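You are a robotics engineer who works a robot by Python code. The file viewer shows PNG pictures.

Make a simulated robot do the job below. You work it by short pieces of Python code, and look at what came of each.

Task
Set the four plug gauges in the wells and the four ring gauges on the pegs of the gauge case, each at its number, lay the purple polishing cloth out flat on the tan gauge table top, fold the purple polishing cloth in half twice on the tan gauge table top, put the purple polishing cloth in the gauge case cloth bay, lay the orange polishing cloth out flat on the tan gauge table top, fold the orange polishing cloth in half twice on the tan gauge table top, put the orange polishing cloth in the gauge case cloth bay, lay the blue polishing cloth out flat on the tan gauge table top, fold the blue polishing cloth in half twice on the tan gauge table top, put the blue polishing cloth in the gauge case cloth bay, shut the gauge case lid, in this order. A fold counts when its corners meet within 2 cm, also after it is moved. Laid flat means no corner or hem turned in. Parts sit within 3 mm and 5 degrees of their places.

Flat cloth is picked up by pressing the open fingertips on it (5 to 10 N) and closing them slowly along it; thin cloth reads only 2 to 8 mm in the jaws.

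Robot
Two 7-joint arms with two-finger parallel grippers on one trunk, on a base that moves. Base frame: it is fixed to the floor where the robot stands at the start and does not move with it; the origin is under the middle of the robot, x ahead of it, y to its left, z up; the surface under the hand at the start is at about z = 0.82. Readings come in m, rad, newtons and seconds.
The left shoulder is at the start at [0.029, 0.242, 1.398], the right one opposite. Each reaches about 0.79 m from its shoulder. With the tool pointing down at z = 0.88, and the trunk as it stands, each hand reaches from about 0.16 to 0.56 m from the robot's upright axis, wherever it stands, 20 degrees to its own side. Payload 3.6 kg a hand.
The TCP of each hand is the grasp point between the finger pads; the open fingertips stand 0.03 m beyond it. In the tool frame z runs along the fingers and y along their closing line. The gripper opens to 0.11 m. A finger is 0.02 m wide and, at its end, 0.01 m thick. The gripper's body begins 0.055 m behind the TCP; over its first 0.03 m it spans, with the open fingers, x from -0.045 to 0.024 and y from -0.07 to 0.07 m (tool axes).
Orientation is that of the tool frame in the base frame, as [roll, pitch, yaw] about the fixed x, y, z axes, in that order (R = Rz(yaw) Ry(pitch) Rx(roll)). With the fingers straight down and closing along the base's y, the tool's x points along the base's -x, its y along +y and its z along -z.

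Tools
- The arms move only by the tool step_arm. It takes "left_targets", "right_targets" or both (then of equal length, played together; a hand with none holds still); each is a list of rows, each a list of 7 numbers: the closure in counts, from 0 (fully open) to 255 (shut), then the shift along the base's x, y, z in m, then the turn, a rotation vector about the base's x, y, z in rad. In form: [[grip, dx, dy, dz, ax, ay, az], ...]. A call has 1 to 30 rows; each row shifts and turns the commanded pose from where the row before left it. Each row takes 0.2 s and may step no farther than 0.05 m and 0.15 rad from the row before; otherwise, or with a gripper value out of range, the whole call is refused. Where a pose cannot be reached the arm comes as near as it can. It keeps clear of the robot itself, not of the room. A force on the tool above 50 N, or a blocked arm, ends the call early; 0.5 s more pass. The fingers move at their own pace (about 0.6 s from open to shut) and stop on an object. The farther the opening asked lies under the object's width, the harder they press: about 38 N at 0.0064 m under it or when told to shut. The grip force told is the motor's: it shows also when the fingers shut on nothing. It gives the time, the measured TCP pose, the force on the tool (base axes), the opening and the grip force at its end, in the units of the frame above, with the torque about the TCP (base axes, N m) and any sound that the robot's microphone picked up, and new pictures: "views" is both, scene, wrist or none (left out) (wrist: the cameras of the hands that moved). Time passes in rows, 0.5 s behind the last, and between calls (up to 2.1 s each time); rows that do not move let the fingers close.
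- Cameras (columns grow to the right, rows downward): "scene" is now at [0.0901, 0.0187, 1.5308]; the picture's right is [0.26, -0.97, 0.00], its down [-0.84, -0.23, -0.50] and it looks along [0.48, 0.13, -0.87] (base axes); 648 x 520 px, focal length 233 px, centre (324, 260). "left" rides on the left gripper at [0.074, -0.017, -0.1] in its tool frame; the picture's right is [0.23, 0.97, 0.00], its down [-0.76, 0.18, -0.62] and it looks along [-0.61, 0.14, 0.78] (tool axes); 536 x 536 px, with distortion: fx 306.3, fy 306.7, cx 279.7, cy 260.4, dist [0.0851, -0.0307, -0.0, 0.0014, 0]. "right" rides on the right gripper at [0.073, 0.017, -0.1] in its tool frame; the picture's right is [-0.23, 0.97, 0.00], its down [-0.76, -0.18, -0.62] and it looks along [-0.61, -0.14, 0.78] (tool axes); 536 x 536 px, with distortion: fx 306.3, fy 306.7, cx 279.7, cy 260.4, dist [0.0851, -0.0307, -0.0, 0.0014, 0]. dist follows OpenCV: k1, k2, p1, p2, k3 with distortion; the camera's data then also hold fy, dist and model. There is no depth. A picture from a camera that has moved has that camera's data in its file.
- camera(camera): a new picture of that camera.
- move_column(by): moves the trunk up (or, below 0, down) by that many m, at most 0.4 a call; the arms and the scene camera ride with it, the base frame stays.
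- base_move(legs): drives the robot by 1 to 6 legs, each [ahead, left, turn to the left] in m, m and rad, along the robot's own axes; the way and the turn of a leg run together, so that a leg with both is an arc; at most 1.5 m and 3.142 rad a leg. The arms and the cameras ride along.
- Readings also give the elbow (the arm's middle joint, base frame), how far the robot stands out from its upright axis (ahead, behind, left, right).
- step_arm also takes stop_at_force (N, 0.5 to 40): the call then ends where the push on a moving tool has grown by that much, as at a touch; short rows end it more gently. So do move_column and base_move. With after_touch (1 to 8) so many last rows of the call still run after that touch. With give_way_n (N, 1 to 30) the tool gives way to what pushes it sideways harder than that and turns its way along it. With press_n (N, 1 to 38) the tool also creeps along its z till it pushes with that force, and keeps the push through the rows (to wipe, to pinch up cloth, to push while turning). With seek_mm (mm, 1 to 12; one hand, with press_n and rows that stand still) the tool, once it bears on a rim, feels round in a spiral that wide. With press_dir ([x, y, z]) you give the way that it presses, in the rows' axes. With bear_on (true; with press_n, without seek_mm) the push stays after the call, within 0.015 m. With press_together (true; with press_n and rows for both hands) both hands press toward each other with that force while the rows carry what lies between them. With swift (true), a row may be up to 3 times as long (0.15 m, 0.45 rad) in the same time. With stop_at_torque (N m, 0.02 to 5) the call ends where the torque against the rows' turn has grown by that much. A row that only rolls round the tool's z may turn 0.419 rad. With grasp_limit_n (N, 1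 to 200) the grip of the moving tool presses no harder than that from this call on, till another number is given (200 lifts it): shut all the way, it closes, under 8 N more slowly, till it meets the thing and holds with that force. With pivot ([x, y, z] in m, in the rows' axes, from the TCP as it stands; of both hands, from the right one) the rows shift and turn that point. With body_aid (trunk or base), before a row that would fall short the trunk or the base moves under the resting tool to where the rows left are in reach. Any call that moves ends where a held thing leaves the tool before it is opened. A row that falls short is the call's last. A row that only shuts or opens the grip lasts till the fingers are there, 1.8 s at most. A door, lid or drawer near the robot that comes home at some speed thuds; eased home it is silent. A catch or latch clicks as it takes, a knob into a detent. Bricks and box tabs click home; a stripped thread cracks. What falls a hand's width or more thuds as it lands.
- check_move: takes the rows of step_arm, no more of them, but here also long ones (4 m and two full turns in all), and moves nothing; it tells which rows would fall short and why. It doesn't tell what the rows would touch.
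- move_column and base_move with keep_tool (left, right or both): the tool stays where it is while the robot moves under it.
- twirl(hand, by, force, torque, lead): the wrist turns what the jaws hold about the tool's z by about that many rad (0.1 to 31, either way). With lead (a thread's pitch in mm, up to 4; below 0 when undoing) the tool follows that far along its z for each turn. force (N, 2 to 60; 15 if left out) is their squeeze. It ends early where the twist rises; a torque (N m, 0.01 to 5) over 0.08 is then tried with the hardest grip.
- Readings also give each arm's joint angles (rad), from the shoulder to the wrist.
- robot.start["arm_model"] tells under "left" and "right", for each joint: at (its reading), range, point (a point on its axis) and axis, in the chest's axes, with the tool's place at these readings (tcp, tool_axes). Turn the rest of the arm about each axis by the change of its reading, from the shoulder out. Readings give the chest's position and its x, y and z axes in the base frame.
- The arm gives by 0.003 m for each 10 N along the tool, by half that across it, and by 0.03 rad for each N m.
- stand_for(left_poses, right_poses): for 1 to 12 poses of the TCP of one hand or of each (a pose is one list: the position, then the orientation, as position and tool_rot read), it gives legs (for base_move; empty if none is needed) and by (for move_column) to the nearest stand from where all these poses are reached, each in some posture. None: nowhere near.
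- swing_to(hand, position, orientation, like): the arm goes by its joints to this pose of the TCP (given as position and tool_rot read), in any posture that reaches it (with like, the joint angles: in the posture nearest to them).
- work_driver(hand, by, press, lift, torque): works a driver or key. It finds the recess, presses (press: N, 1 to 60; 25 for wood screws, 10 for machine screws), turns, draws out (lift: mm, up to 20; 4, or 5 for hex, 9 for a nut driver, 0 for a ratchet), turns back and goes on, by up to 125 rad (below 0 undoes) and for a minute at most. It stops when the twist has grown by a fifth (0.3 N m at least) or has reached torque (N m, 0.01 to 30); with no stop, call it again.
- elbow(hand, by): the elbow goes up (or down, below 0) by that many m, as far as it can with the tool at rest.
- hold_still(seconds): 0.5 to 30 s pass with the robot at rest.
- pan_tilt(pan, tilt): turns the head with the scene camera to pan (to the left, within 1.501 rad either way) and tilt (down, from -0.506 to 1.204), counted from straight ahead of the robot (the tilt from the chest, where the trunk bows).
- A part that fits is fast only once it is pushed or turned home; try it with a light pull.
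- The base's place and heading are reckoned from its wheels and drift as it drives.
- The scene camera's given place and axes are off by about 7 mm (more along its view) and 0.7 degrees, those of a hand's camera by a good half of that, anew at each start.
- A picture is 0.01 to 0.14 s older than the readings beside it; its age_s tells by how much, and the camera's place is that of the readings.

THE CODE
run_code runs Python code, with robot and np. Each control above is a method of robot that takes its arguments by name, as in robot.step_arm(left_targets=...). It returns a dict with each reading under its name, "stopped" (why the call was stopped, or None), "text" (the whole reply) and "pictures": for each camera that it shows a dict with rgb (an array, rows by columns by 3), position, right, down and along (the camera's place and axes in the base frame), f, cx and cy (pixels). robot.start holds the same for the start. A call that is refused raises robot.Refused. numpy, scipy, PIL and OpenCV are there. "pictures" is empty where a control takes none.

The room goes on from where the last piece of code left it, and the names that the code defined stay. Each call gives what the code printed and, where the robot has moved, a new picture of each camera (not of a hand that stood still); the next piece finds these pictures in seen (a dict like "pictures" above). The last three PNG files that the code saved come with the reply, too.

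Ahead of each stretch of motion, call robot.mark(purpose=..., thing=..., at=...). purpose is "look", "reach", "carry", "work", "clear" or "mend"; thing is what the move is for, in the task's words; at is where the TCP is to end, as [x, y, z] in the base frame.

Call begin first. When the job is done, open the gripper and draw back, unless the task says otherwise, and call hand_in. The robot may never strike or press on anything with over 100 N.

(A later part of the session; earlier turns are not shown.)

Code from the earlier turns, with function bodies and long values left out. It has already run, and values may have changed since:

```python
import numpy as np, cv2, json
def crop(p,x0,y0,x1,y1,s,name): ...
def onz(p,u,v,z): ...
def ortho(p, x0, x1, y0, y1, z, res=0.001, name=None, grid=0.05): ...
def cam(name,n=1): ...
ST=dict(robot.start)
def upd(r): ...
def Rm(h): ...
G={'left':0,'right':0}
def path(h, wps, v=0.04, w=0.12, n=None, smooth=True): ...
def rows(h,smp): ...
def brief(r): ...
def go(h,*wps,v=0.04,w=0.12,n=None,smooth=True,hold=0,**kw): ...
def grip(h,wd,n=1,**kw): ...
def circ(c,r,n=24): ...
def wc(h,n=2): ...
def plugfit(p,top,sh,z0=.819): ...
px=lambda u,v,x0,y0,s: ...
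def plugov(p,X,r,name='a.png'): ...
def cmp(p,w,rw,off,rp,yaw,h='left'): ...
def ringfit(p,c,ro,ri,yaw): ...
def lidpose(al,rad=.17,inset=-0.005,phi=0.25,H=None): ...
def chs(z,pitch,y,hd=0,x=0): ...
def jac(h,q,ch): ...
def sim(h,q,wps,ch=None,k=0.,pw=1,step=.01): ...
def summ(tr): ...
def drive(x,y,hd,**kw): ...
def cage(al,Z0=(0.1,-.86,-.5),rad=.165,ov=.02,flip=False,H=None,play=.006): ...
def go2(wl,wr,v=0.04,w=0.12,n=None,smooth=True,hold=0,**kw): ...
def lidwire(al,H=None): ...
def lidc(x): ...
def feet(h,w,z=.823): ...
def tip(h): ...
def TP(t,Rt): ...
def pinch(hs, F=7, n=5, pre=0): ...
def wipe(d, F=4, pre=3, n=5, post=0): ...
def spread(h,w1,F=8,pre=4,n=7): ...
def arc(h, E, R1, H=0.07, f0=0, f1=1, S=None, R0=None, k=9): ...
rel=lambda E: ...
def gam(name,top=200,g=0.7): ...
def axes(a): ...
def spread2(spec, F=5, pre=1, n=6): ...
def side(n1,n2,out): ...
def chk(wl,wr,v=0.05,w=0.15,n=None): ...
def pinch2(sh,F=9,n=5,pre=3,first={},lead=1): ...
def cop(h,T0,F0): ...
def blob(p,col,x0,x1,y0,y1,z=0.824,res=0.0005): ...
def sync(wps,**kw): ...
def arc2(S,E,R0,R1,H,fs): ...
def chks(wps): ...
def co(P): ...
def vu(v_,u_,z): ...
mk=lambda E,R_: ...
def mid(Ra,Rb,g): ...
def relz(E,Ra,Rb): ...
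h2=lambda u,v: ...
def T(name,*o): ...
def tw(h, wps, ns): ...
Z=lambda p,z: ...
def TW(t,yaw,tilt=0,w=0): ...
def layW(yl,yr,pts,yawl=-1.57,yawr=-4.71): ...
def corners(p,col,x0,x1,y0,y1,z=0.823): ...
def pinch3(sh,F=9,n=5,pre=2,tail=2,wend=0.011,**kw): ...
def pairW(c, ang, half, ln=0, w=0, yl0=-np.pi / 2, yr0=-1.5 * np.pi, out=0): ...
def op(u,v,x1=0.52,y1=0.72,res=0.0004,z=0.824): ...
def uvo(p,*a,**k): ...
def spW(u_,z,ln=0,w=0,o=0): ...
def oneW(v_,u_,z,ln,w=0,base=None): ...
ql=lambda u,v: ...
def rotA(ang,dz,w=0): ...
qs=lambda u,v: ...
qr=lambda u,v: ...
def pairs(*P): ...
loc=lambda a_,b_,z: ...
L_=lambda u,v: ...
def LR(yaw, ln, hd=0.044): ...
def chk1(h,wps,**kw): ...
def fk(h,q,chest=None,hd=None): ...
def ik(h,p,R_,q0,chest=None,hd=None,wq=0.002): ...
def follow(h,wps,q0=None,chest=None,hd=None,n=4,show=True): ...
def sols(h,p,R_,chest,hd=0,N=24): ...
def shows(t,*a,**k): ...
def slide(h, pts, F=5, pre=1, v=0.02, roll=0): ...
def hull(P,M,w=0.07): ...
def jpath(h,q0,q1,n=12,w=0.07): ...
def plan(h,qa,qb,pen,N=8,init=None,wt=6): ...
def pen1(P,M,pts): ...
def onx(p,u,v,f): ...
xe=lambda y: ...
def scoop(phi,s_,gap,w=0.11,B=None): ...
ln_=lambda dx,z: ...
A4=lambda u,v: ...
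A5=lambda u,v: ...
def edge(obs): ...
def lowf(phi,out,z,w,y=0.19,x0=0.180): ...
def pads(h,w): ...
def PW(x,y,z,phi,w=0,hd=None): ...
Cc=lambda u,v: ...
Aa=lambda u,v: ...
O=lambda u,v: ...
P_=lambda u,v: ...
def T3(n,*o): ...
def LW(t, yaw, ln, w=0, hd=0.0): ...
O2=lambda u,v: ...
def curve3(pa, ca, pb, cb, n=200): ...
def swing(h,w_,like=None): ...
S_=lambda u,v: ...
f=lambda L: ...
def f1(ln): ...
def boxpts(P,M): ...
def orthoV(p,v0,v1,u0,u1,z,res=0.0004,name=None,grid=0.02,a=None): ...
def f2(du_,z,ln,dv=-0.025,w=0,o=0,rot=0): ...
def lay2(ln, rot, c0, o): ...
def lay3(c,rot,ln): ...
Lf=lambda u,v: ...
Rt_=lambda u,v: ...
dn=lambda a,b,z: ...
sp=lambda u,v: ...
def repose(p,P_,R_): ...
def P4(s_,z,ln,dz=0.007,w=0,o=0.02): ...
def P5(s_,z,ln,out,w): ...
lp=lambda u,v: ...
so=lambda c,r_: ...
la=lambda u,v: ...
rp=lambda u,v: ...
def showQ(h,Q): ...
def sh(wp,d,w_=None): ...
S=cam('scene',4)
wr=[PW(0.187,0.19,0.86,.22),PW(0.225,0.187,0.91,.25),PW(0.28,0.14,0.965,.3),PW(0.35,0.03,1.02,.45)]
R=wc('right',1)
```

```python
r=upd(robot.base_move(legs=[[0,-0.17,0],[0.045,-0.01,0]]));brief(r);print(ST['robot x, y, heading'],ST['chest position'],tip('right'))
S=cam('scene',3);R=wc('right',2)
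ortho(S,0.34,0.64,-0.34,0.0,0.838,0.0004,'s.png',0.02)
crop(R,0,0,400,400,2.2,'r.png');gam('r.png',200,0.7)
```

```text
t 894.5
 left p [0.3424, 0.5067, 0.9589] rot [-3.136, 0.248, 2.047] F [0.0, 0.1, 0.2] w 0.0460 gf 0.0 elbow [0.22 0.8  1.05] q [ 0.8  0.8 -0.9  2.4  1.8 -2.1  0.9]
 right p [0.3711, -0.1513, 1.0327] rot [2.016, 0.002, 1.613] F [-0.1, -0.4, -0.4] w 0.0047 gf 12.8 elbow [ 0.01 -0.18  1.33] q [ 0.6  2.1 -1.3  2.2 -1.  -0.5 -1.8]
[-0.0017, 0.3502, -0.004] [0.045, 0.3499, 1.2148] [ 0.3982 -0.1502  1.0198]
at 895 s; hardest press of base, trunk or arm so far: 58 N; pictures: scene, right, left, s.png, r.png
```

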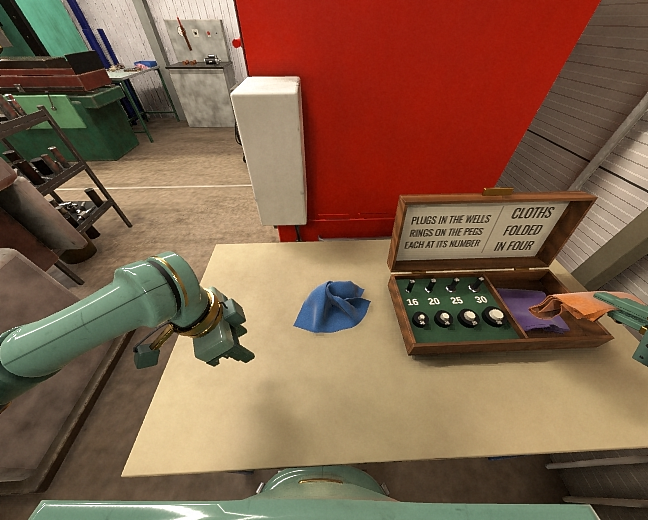

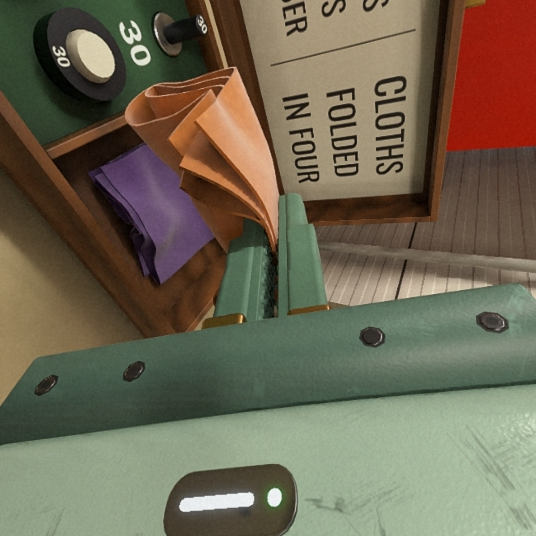

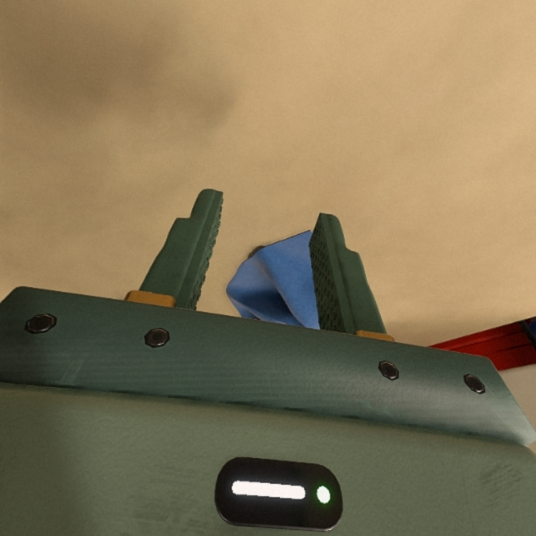

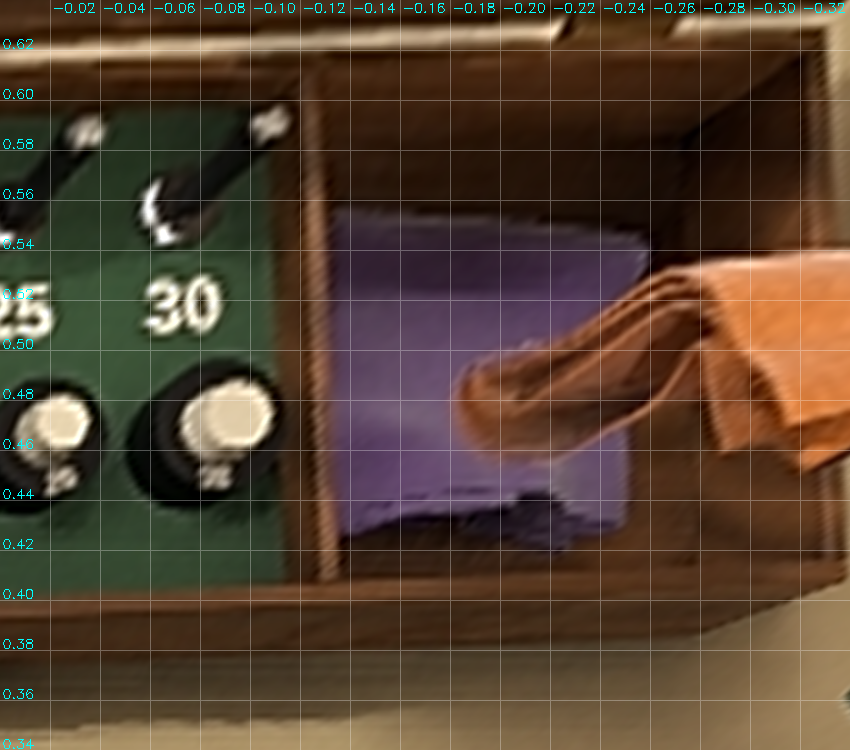

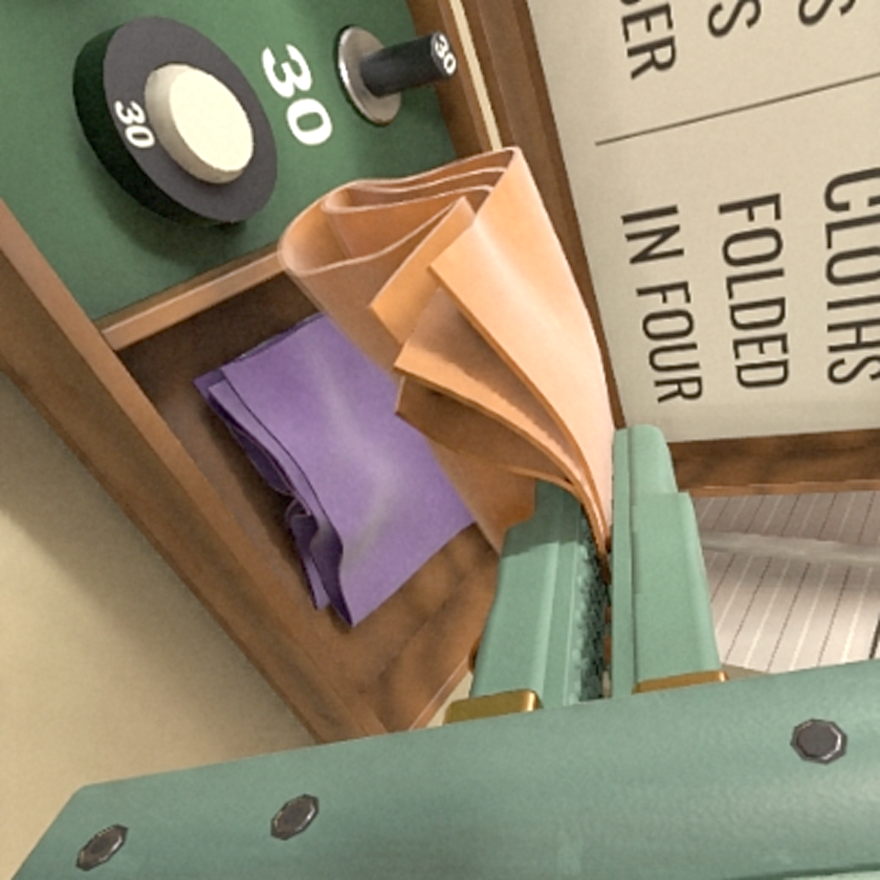

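```python
rp=lambda u,v:(R,*px(u,v,0,0,2.2))
for nm,a,z in(('front inner',(0,198),0.869),('front inner',(113,350),0.869),('front inner R',(388,737),0.869),('front outer',(0,268),0.869),('divider',(100,322),0.86),('divider',(275,250),0.86),('divider r',(280,272),0.86),('purple c',(193,382),0.831),('purple f',(352,627),0.836),('purple f2',(318,608),0.83),('right wall',(470,660),0.869)):
    print(nm,onz(*rp(*a),z).round(4))
crop(S,515,275,648,335,8,'s.png');gam('s.png',220,0.7)
```

```text
front inner [ 0.3927 -0.0775  0.869 ]
front inner [ 0.395  -0.1159  0.869 ]
front inner R [ 0.4018 -0.2939  0.869 ]
front outer [ 0.383  -0.0909  0.869 ]
divider [ 0.4009 -0.1098  0.86  ]
divider [ 0.4675 -0.108   0.86  ]
divider r [ 0.4652 -0.1146  0.86  ]
purple c [ 0.4315 -0.1405  0.831 ]
purple f [ 0.4324 -0.2613  0.836 ]
purple f2 [ 0.4264 -0.2454  0.83  ]
right wall [ 0.4601 -0.3027  0.869 ]
at 895 s; hardest press of base, trunk or arm so far: 58 N; pictures: s.png
```

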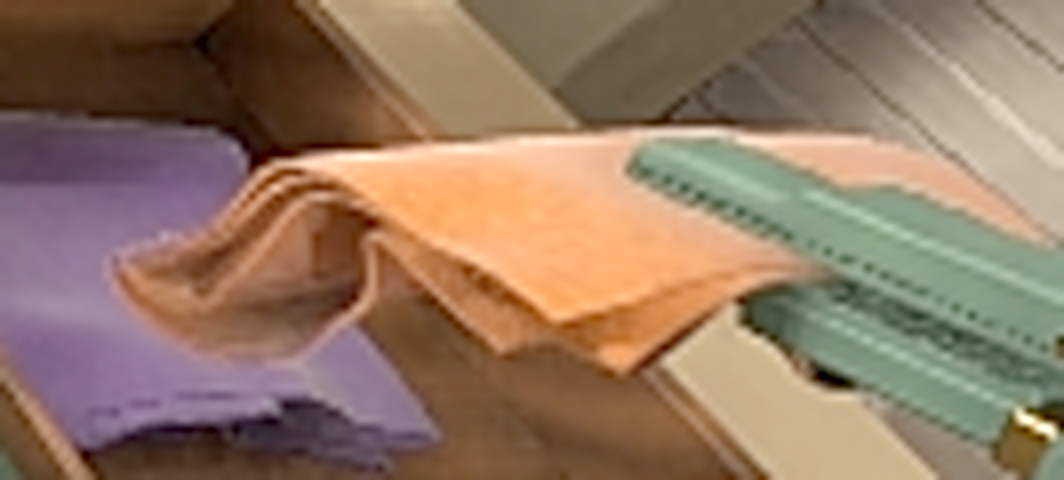

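```python
wr=[PW(0.47,-0.19,1.005,.6),PW(0.54,-0.2,0.972,.72),PW(0.548,-0.2,0.955,.72)]
allw=wr+[PW(0.525,-0.2,0.922,.72),PW(0.5,-0.2,0.895,.68),PW(0.487,-0.2,0.872,.62),PW(0.482,-0.2,0.858,.58)]
print(chk1('right',allw));follow('right',allw)
r=go('right',*wr,v=0.025,w=0.1,hold=1)
R=wc('right',1);crop(R,0,0,400,400,2.2,'r.png');gam('r.png',160,0.7)
S=cam('scene',3);crop(S,480,230,640,350,6,'s.png');gam('s.png',220,0.7)
```

```text
every row is in reach
    [ 0.32  1.96 -0.85  1.94 -0.95 -0.14 -1.9 ] 0.0 elbow [ 0.06 -0.19  1.31]
    [-0.4   1.94 -0.14  1.64 -0.93  0.04 -1.89] 0.0 elbow [ 0.14 -0.18  1.29]
    [-0.55  1.92 -0.01  1.6  -0.98  0.03 -1.85] 0.0 elbow [ 0.15 -0.19  1.28]
    [-0.59  1.87 -0.05  1.63 -1.01 -0.06 -1.83] 0.0 elbow [ 0.15 -0.19  1.26]
    [-0.58  1.77 -0.1   1.66 -1.04 -0.16 -1.85] 0.0 elbow [ 0.13 -0.2   1.24]
    [-0.76  1.7   0.03  1.65 -1.17 -0.28 -1.74] 0.0001 elbow [ 0.12 -0.2   1.22]
    [-0.93  1.83  0.01  1.62 -1.14 -0.55 -1.5 ] 0.0002 elbow [ 0.15 -0.19  1.23]
t 898.3
 left p [0.3422, 0.5066, 0.959] rot [-3.136, 0.248, 2.047] F [-0.5, 0.1, 0.1] w 0.0460 gf 0.1 elbow [0.22 0.8  1.05] q [ 0.8  0.8 -0.9  2.4  1.8 -2.1  0.9]
 right p [0.5252, -0.2013, 0.9749] rot [2.292, -0.002, 1.609] F [-0.1, -0.4, -0.3] w 0.0044 gf 13.0 elbow [ 0.15 -0.19  1.28] q [-0.5  1.9 -0.   1.6 -0.8  0.  -2. ]
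 >> right joints allow a turn about the tool's z of: [6.283, -1.571]
at 898 s; hardest press of base, trunk or arm so far: 58 N; pictures: scene, right, r.png, s.png
```

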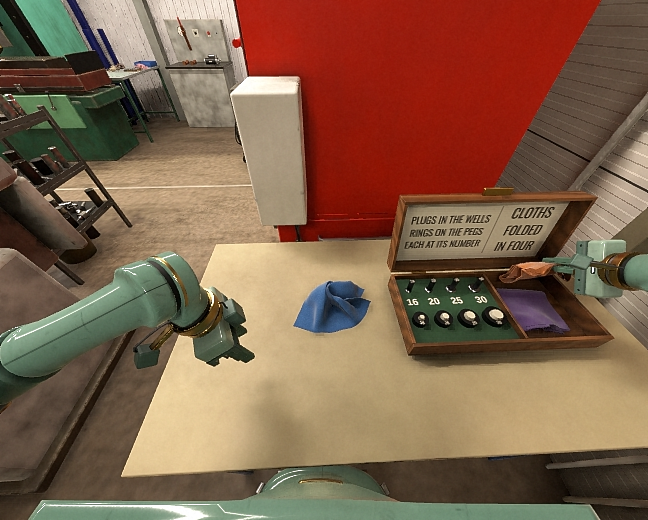

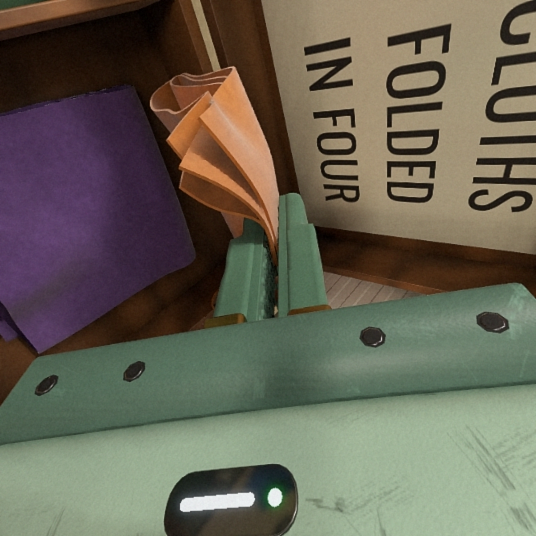

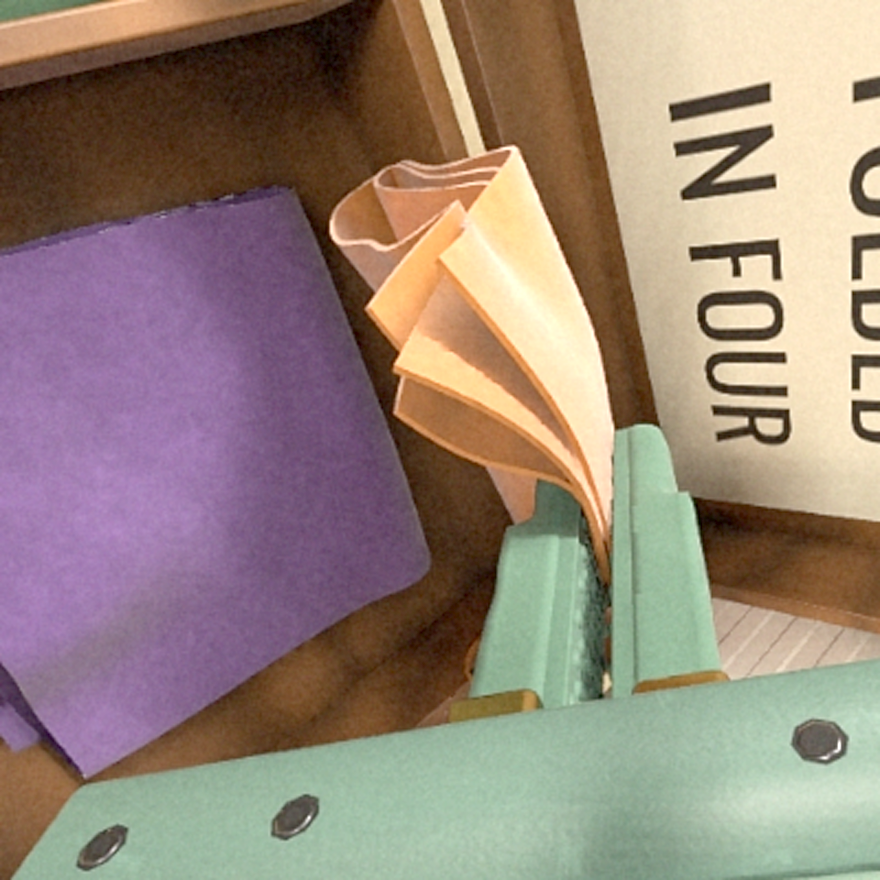

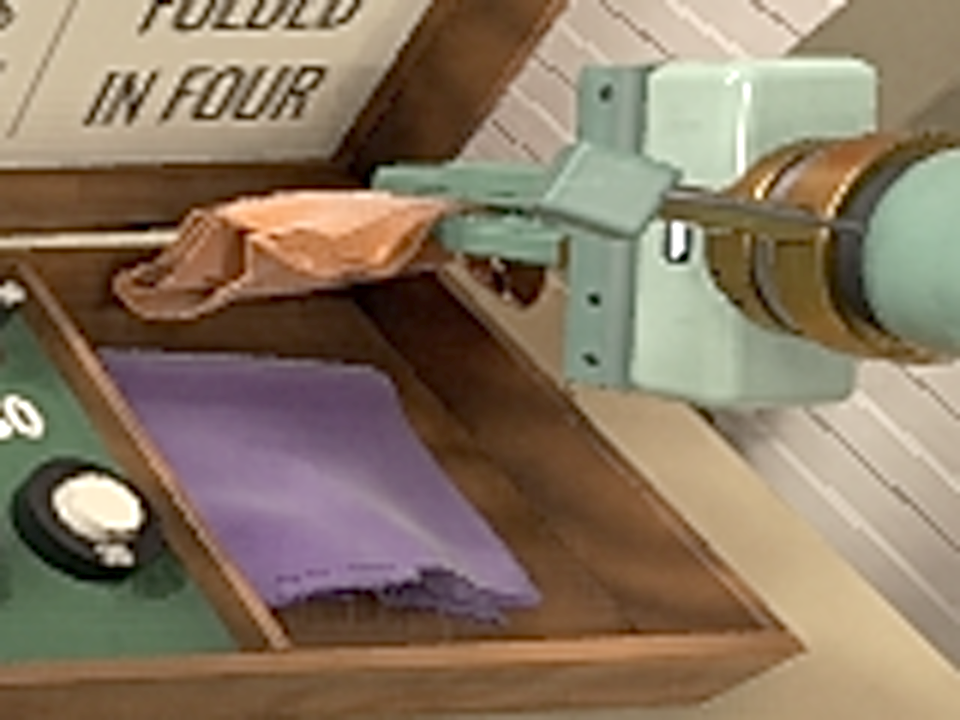

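```python
rp=lambda u,v:(R,*px(u,v,0,0,2.2));sp=lambda u,v:(S,*px(u,v,480,230,6))
T3('top bend',rp(515,148),sp(205,208));T3('U2',rp(440,258),sp(332,262))
ca=[px(*a,0,0,2.2) for a in((405,161),(375,176),(345,200),(330,228),(345,245),(385,248))]
cb=[px(*a,480,230,6) for a in((180,232),(160,258),(125,270),(112,285),(125,305),(155,321),(200,315),(235,285))]
curve3(R,ca,S,cb);print(tip('right'))
for a in((292,187),(430,570),(85,778)): print(onz(*rp(*a),0.836).round(4))
```

```text
top bend [ 0.5684 -0.1408  0.9236] [0.001, 0.001]
U2 [ 0.5226 -0.1503  0.9465] [0.0049, 0.0049]
(183.8181818181818, 72.9090909090909) [ 0.5779 -0.1406  0.8693] [0.0, 0.0]
(170.18181818181816, 79.72727272727272) [ 0.5753 -0.1426  0.8565] [0.0, 0.0]
(156.54545454545453, 90.63636363636363) [ 0.5638 -0.1457  0.8568] [0.0, 0.0]
(149.72727272727272, 103.36363636363636) [ 0.5519 -0.1496  0.8661] [0.0, 0.0]
(156.54545454545453, 111.09090909090908) [ 0.5584 -0.1552  0.8573] [0.0, 0.0]
(174.72727272727272, 112.45454545454544) [ 0.5801 -0.1618  0.8387] [0.0, 0.0]
[ 0.5477 -0.2004  0.9551]
[ 0.5611 -0.141   0.836 ]
[ 0.5493 -0.2687  0.836 ]
[ 0.4318 -0.2609  0.836 ]
at 898 s; hardest press of base, trunk or arm so far: 58 N; pictures: none, as the robot has not moved
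```

```python
wr=[PW(0.546,-0.2,0.938,.72),PW(0.534,-0.2,0.927,.72),PW(0.514,-0.2,0.913,.71),PW(0.496,-0.2,0.896,.68),PW(0.485,-0.2,0.878,.64)]
r=go('right',*wr,v=0.012,w=0.1,hold=1)
R=wc('right',2);crop(R,60,40,400,380,2.6,'r.png');gam('r.png',160,0.7)
S=cam('scene',3);crop(S,480,250,640,360,6,'s.png');gam('s.png',220,0.7)
```

```text
t 900.8
 left p [0.3421, 0.5066, 0.9591] rot [-3.136, 0.248, 2.047] F [0.0, -0.1, 0.2] w 0.0460 gf 0.0 elbow [0.22 0.8  1.05] q [ 0.8  0.8 -0.9  2.4  1.8 -2.1  0.9]
 right p [0.4605, -0.1999, 0.896] rot [2.211, 0.003, 1.609] F [0.0, -0.2, -0.1] w 0.0044 gf 13.1 elbow [ 0.1  -0.2   1.21] q [-0.5  1.6 -0.1  1.7 -1.  -0.2 -2.1]
 >> right joints allow a turn about the tool's z of: [5.411, -2.094]
at 901 s; hardest press of base, trunk or arm so far: 58 N; pictures: scene, right, r.png, s.png
```

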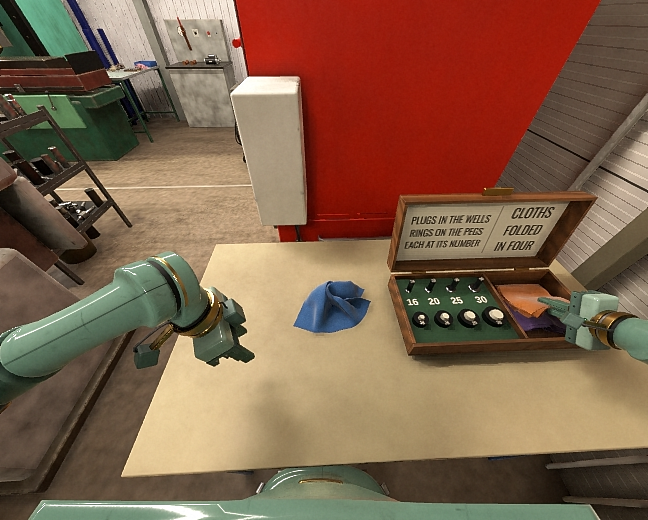

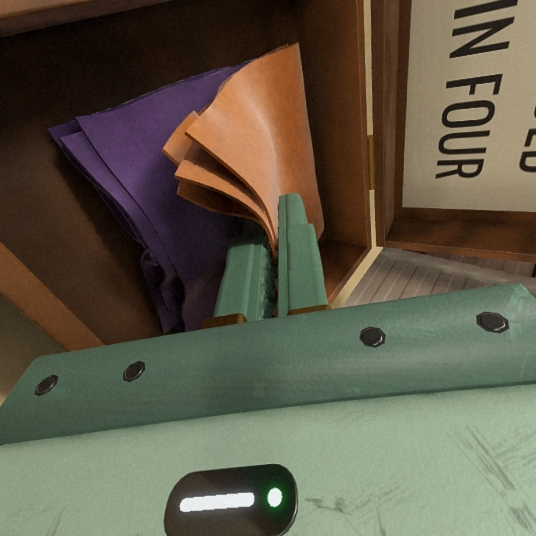

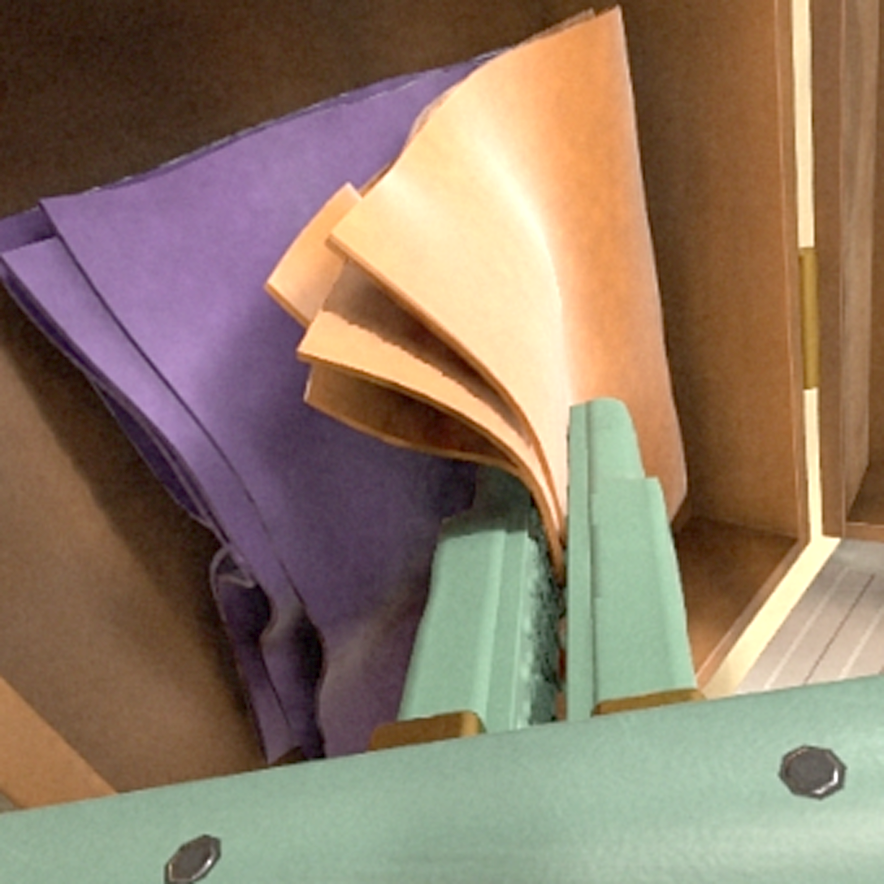

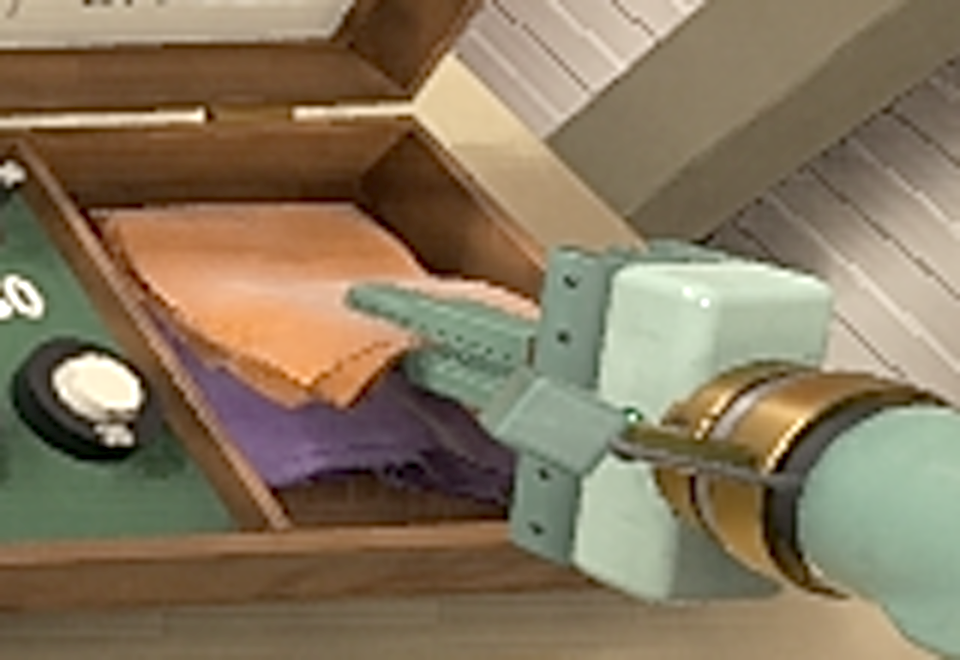

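```python
wr=[PW(0.479,-0.2,0.865,.6),PW(0.476,-0.2,0.855,.58)]
r=go('right',*wr,v=0.008,w=0.1,stop_at_force=4)
R=wc('right',2);crop(R,60,0,400,340,2.6,'r.png');gam('r.png',160,0.7)
S=cam('scene',3);crop(S,480,250,640,360,6,'s.png');gam('s.png',220,0.7)
```

```text
t 902.6
 left p [0.3419, 0.5065, 0.9592] rot [-3.136, 0.248, 2.047] F [-0.4, 0.1, -0.2] w 0.0460 gf 0.1 elbow [0.22 0.8  1.05] q [ 0.8  0.8 -0.9  2.4  1.8 -2.1  0.9]
 right p [0.4507, -0.2012, 0.8716] rot [2.147, -0.002, 1.611] F [-0.3, -0.2, 0.3] w 0.0044 gf 12.9 elbow [ 0.06 -0.2   1.15] q [-0.4  1.4 -0.1  1.6 -1.1 -0.1 -2.2]
 >> right joints allow a turn about the tool's z of: [6.283, -1.222]
at 903 s; hardest press of base, trunk or arm so far: 58 N; pictures: scene, right, r.png, s.png
```

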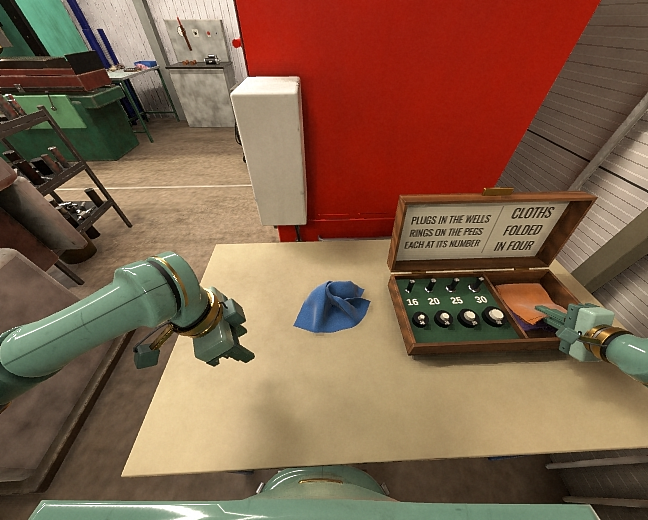

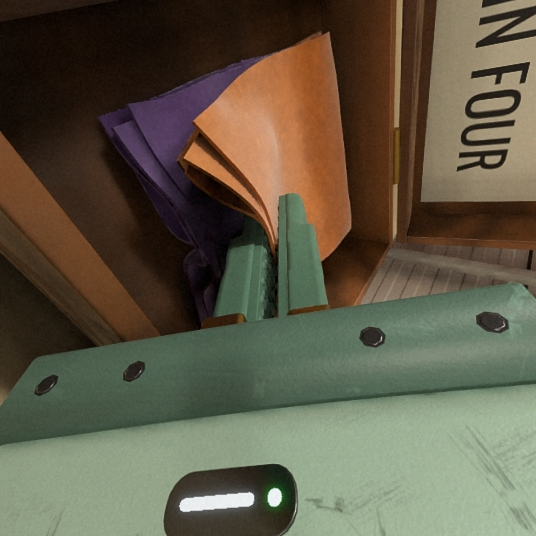

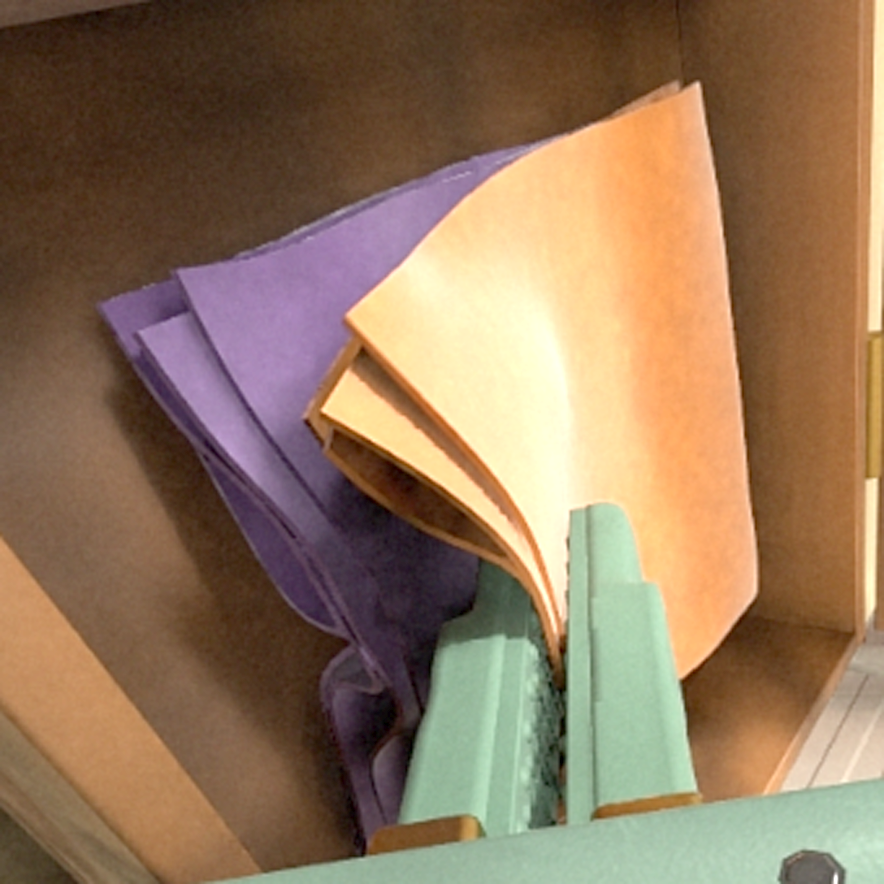

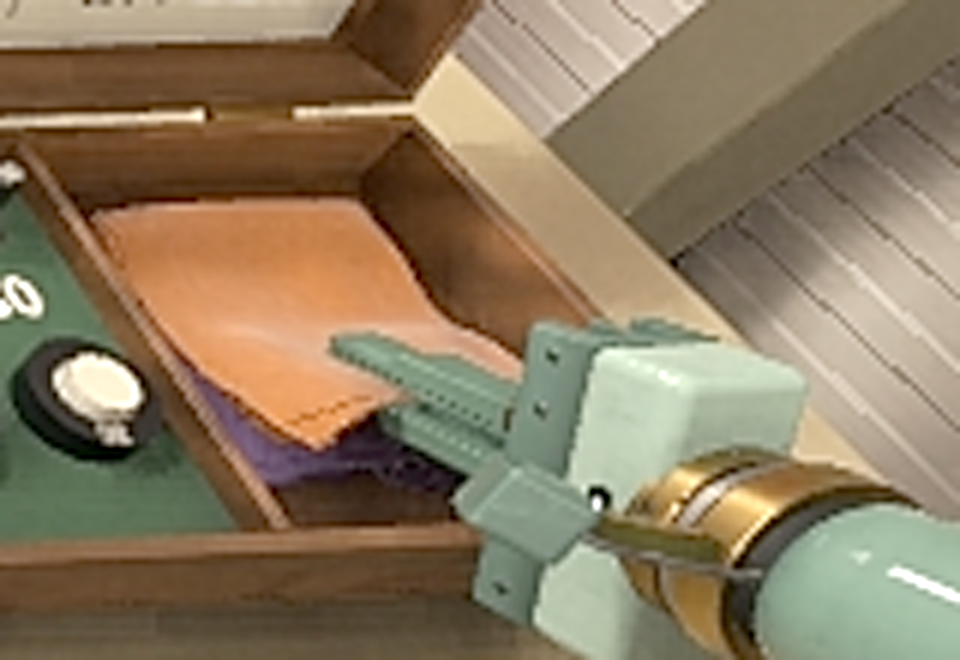

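```python
robot.mark(purpose='clear',thing='orange polishing cloth',at=[0.40,-0.19,0.95])
t0=tip('right');ax=Rm('right').apply([0,0,1])
wr=[PW(*(t0+[0.002,0,0.004]),.58,0.016),PW(*(t0+[0.002,0,0.004]),.58,0.016),PW(*(t0+[0.002,0,0.004]-ax*0.02),.58,0.016),PW(*(t0+[0.002,0,0.005]-ax*0.046),.6,0.016),PW(0.425,-0.19,0.925,.75,0.016)]
r=sync({'right':tw('right',wr,(1,1,2,2,3))+[wr[-1]]},grasp_limit_n=200)
R=wc('right',3);crop(R,60,0,400,400,2.4,'r.png');gam('r.png',160,0.7)
S=cam('scene',3);crop(S,480,250,640,360,6,'s.png');gam('s.png',220,0.7)
```

```text
t 905.6
 left p [0.3421, 0.5064, 0.9591] rot [-3.138, 0.248, 2.047] F [-0.1, -0.1, -0.4] w 0.0460 gf 0.1 elbow [0.22 0.8  1.05] q [ 0.8  0.8 -0.9  2.4  1.8 -2.1  0.9]
 right p [0.4031, -0.1906, 0.945] rot [2.325, 0.005, 1.602] F [-0.2, -0.3, -0.1] w 0.0161 gf 0.0 elbow [ 0.15 -0.17  1.34] q [-0.3  2.1 -0.7  1.9 -1.1 -0.5 -1.4]
 >> right joints allow a turn about the tool's z of: [6.283, -2.094]
at 906 s; hardest press of base, trunk or arm so far: 58 N; pictures: scene, right, r.png, s.png
```

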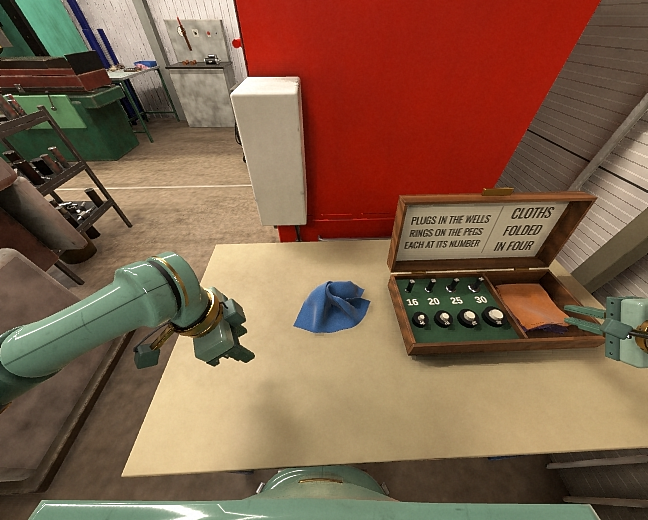

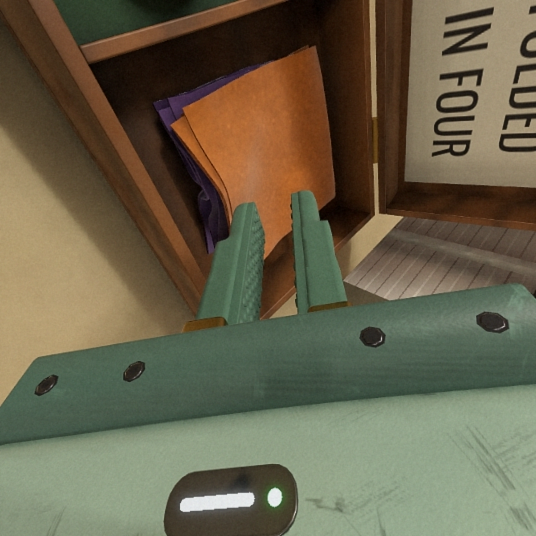

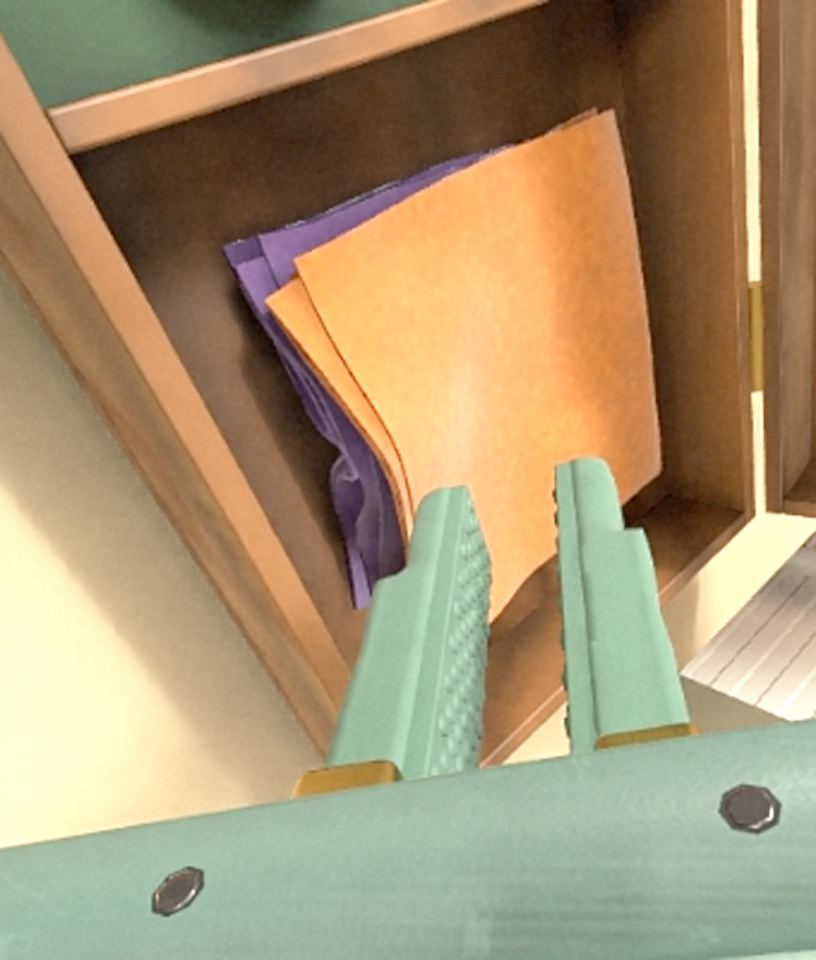

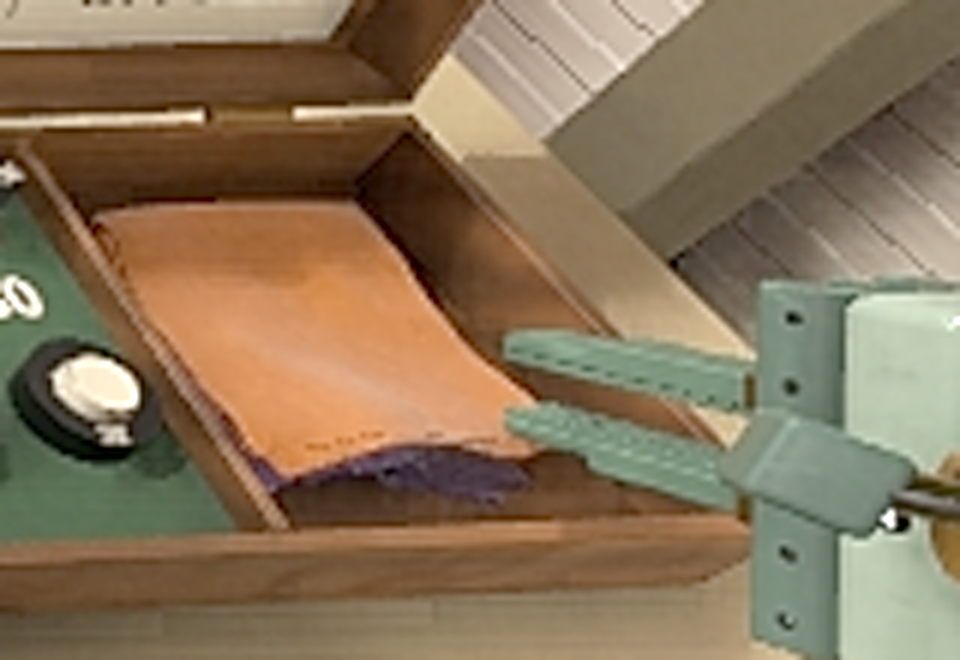

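```python
Rbay=R
S=cam('scene',5);L=wc('left',3)
ortho(S,0.38,0.66,0.17,0.47,0.823,0.0003,'s.png',0.02);gam('s.png',220,0.7)
crop(S,285,270,380,345,11,'s2.png');gam('s2.png',220,0.7)
q0=np.array(ST['right_joint angles']);print(q0)
tg=TW((0.47,0.22,0.93),1.9,0.1,0.04)
for q,m,e in sols('right',tg[0],tg[1],ST['chest position'],None)[:6]: print(q.round(2),round(m,2),e.round(2))
```

```text
[-0.297  2.119 -0.686  1.941 -1.07  -0.501 -1.431]
[ 1.51  0.62 -1.53  1.76  2.02 -1.76 -0.22] 0.76 [ 0.33 -0.05  1.16]
[ 1.63  0.62 -1.68  1.76 -2.07  1.62  1.89] 0.76 [ 0.33 -0.05  1.19]
at 906 s; hardest press of base, trunk or arm so far: 58 N; pictures: s.png, s2.png
```

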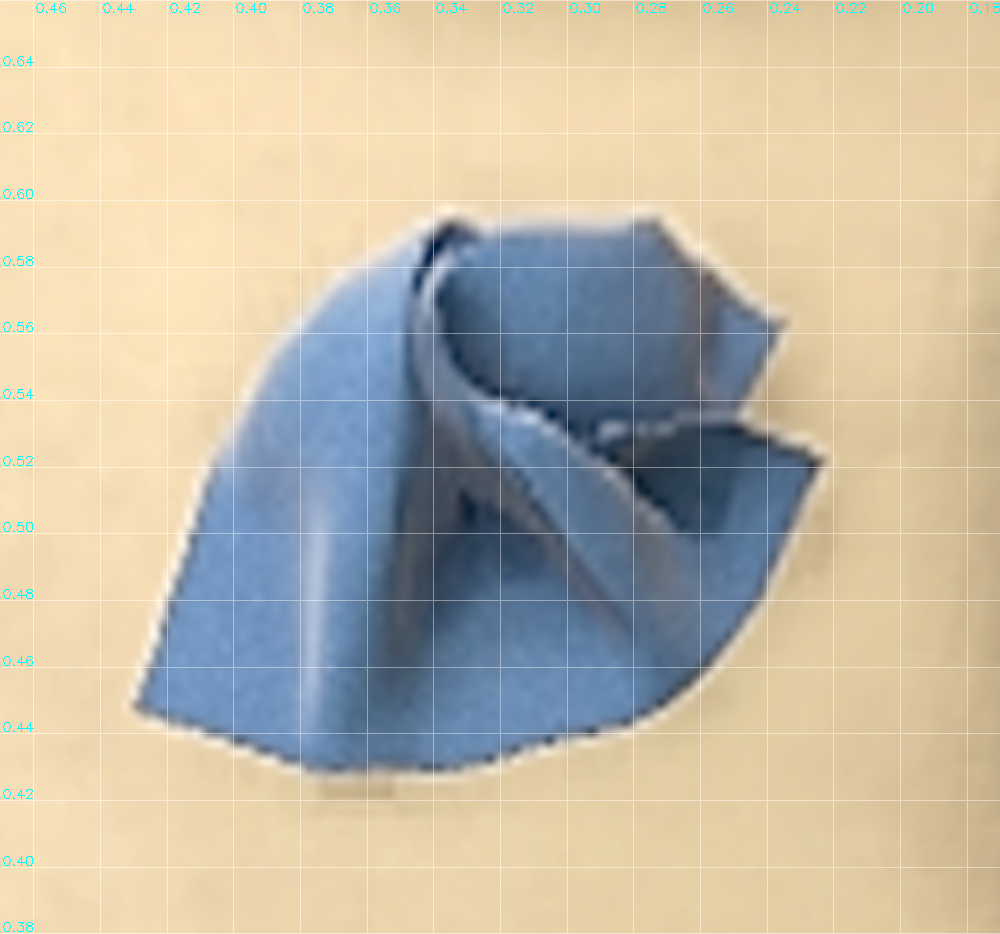

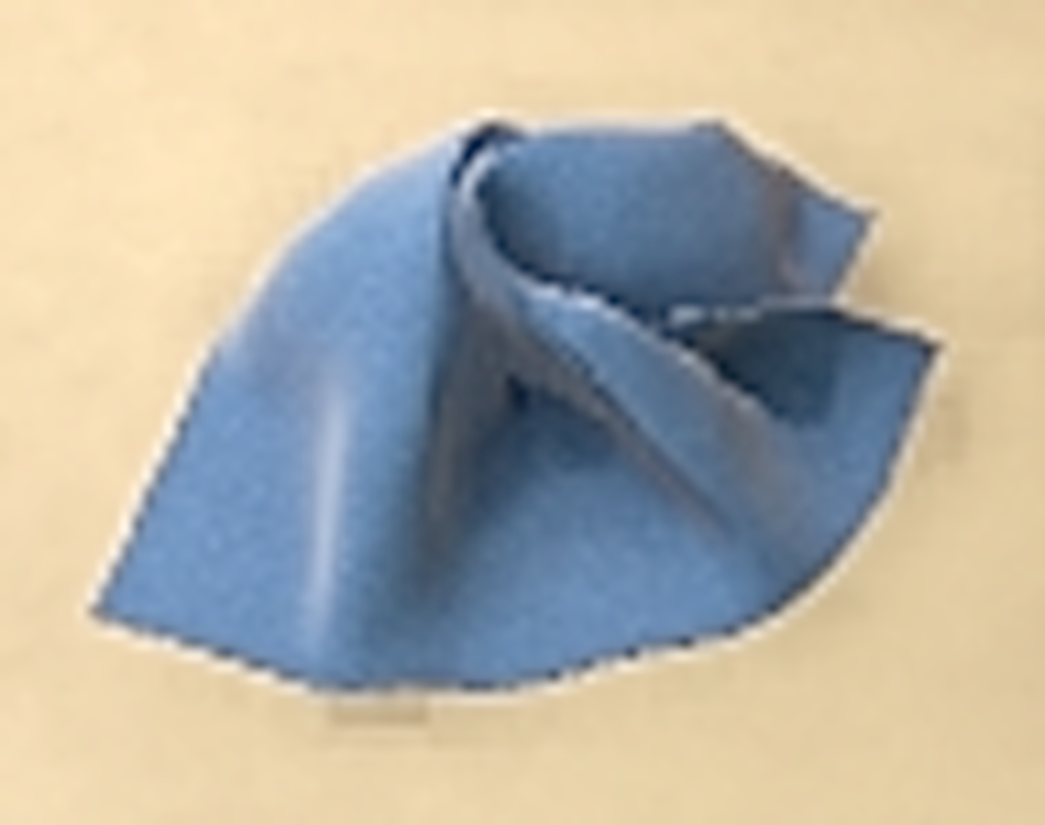

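```python
tg=TW((0.485,0.225,0.915),0.9,0.1,0.04)
qT=ik('right',tg[0],tg[1],np.array([1.51,0.62,-1.53,1.76,2.02,-1.76,0.6]))[0];print(qT.round(2))
jpath('right',q0,qT,8)
def pen2(P,M,pts):
    H=hull(P,M,0.04);return 40*np.r_[np.maximum(0,0.915-H[:,2]),np.maximum(0,H[:,0]-0.56),max(0,-0.19-pts[3][1])]
Q=plan('right',q0,qT,pen2);showQ('right',Q)
```

```text
[ 1.48  0.6  -1.55  1.76  1.87 -1.7   0.78]
  0.00 tip [ 0.425 -0.19   0.925] dir [ 0.73  0.02 -0.68] elbow [ 0.14 -0.17  1.34] wrist [ 0.26 -0.19  1.08] min z over table 0.892
  0.12 tip [ 0.44  -0.23   0.939] dir [ 0.85 -0.16 -0.51] elbow [ 0.1  -0.19  1.3 ] wrist [ 0.25 -0.2   1.05] min z over table 0.902
  0.25 tip [ 0.445 -0.253  0.923] dir [ 0.83 -0.35 -0.43] elbow [ 0.08 -0.2   1.24] wrist [ 0.26 -0.18  1.02] min z over table 0.899
  0.38 tip [ 0.455 -0.241  0.884] dir [ 0.74 -0.46 -0.49] elbow [ 0.09 -0.2   1.19] wrist [ 0.29 -0.14  0.99] min z over table 0.867
  0.50 tip [ 0.475 -0.184  0.84 ] dir [ 0.63 -0.44 -0.64] elbow [ 0.12 -0.19  1.14] wrist [ 0.34 -0.09  0.98] min z over table 0.811
  0.62 tip [ 0.502 -0.088  0.816] dir [ 0.52 -0.3  -0.8 ] elbow [ 0.17 -0.17  1.11] wrist [ 0.39 -0.02  0.99] min z over table 0.788
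  0.75 tip [0.52  0.028 0.824] dir [ 0.4  -0.11 -0.91] elbow [ 0.22 -0.14  1.1 ] wrist [0.43 0.05 1.02] min z over table 0.805
  0.88 tip [0.515 0.138 0.861] dir [ 0.24  0.04 -0.97] elbow [ 0.28 -0.09  1.12] wrist [0.46 0.13 1.07] min z over table 0.852
  1.00 tip [0.485 0.225 0.915] dir [ 0.06  0.08 -1.  ] elbow [ 0.33 -0.04  1.16] wrist [0.47 0.21 1.13] min z over table 0.914
[-0.3   2.12 -0.69  1.94 -1.07 -0.5  -1.43] [ 0.425 -0.19   0.925] [ 0.73  0.02 -0.68] [ 0.14 -0.17  1.34] 0.892
[-0.11  2.02 -0.72  2.12 -0.59 -0.58 -1.49] [ 0.431 -0.147  0.94 ] [ 0.8  -0.02 -0.6 ] [ 0.11 -0.18  1.32] 0.904
[ 0.07  1.88 -0.74  2.27 -0.1  -0.75 -1.5 ] [ 0.435 -0.105  0.95 ] [ 0.82 -0.08 -0.57] [ 0.09 -0.2   1.29] 0.921
[ 0.39  1.39 -0.82  2.31  0.39 -1.31 -1.47] [ 0.467 -0.044  0.929] [ 0.79 -0.23 -0.56] [ 0.1  -0.19  1.14] 0.911
[ 0.67  1.21 -0.94  2.29  0.78 -1.6  -1.09] [0.478 0.001 0.927] [ 0.68 -0.22 -0.69] [ 0.15 -0.18  1.11] 0.915
[ 0.93  1.05 -1.07  2.22  1.15 -1.83 -0.59] [0.486 0.051 0.929] [ 0.55 -0.17 -0.82] [ 0.2  -0.15  1.1 ] 0.91
[ 1.16  0.9  -1.22  2.1   1.46 -1.92 -0.07] [0.489 0.106 0.927] [ 0.39 -0.1  -0.92] [ 0.25 -0.12  1.11] 0.909
[ 1.34  0.75 -1.38  1.94  1.7  -1.87  0.4 ] [0.488 0.164 0.922] [ 0.22 -0.02 -0.98] [ 0.3  -0.08  1.13] 0.912
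[ 1.48  0.6  -1.55  1.76  1.87 -1.7   0.78] [0.485 0.225 0.915] [ 0.06  0.08 -1.  ] [ 0.33 -0.04  1.16] 0.914
at 906 s; hardest press of base, trunk or arm so far: 58 N; pictures: none, as the robot has not moved
```

```python
tg=TW((0.49,0.232,0.90),1.16,0.0,0.034)
wr=[(fk('right',q)[0]+[0,0,dz],fk('right',q)[1],0.034) for q,dz in zip(Q[1:],(0.005,0.005,0.025,0.025,0.022,0.02,0.015,0.005))];wr[-1]=tg
print(robot.check_move(right_targets=rows('right',path('right',wr,0.04,0.13))[:30])['text'])
robot.mark(purpose='reach',thing='blue polishing cloth',at=tg[0].round(3).tolist())
r=go('right',*wr[:2],v=0.03,w=0.12)
R=wc('right',3);crop(R,100,130,400,400,3.2,'r.png');gam('r.png',160,0.7)
```

```text
every row is in reach
t 907.9
 left p [0.3421, 0.5067, 0.9591] rot [-3.136, 0.248, 2.047] F [-0.4, 0.1, 0.1] w 0.0460 gf 0.1 elbow [0.22 0.8  1.05] q [ 0.8  0.8 -0.9  2.4  1.8 -2.1  0.9]
 right p [0.411, -0.1022, 0.9727] rot [2.417, -0.702, 0.836] F [0.1, -0.4, 0.0] w 0.0341 gf 0.2 elbow [ 0.12 -0.18  1.32] q [-0.1  2.  -0.6  2.3 -0.2 -0.8 -1.3]
 >> right joints allow a turn about the tool's z of: [5.061, -2.618]
at 908 s; hardest press of base, trunk or arm so far: 58 N; pictures: scene, right, r.png
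```

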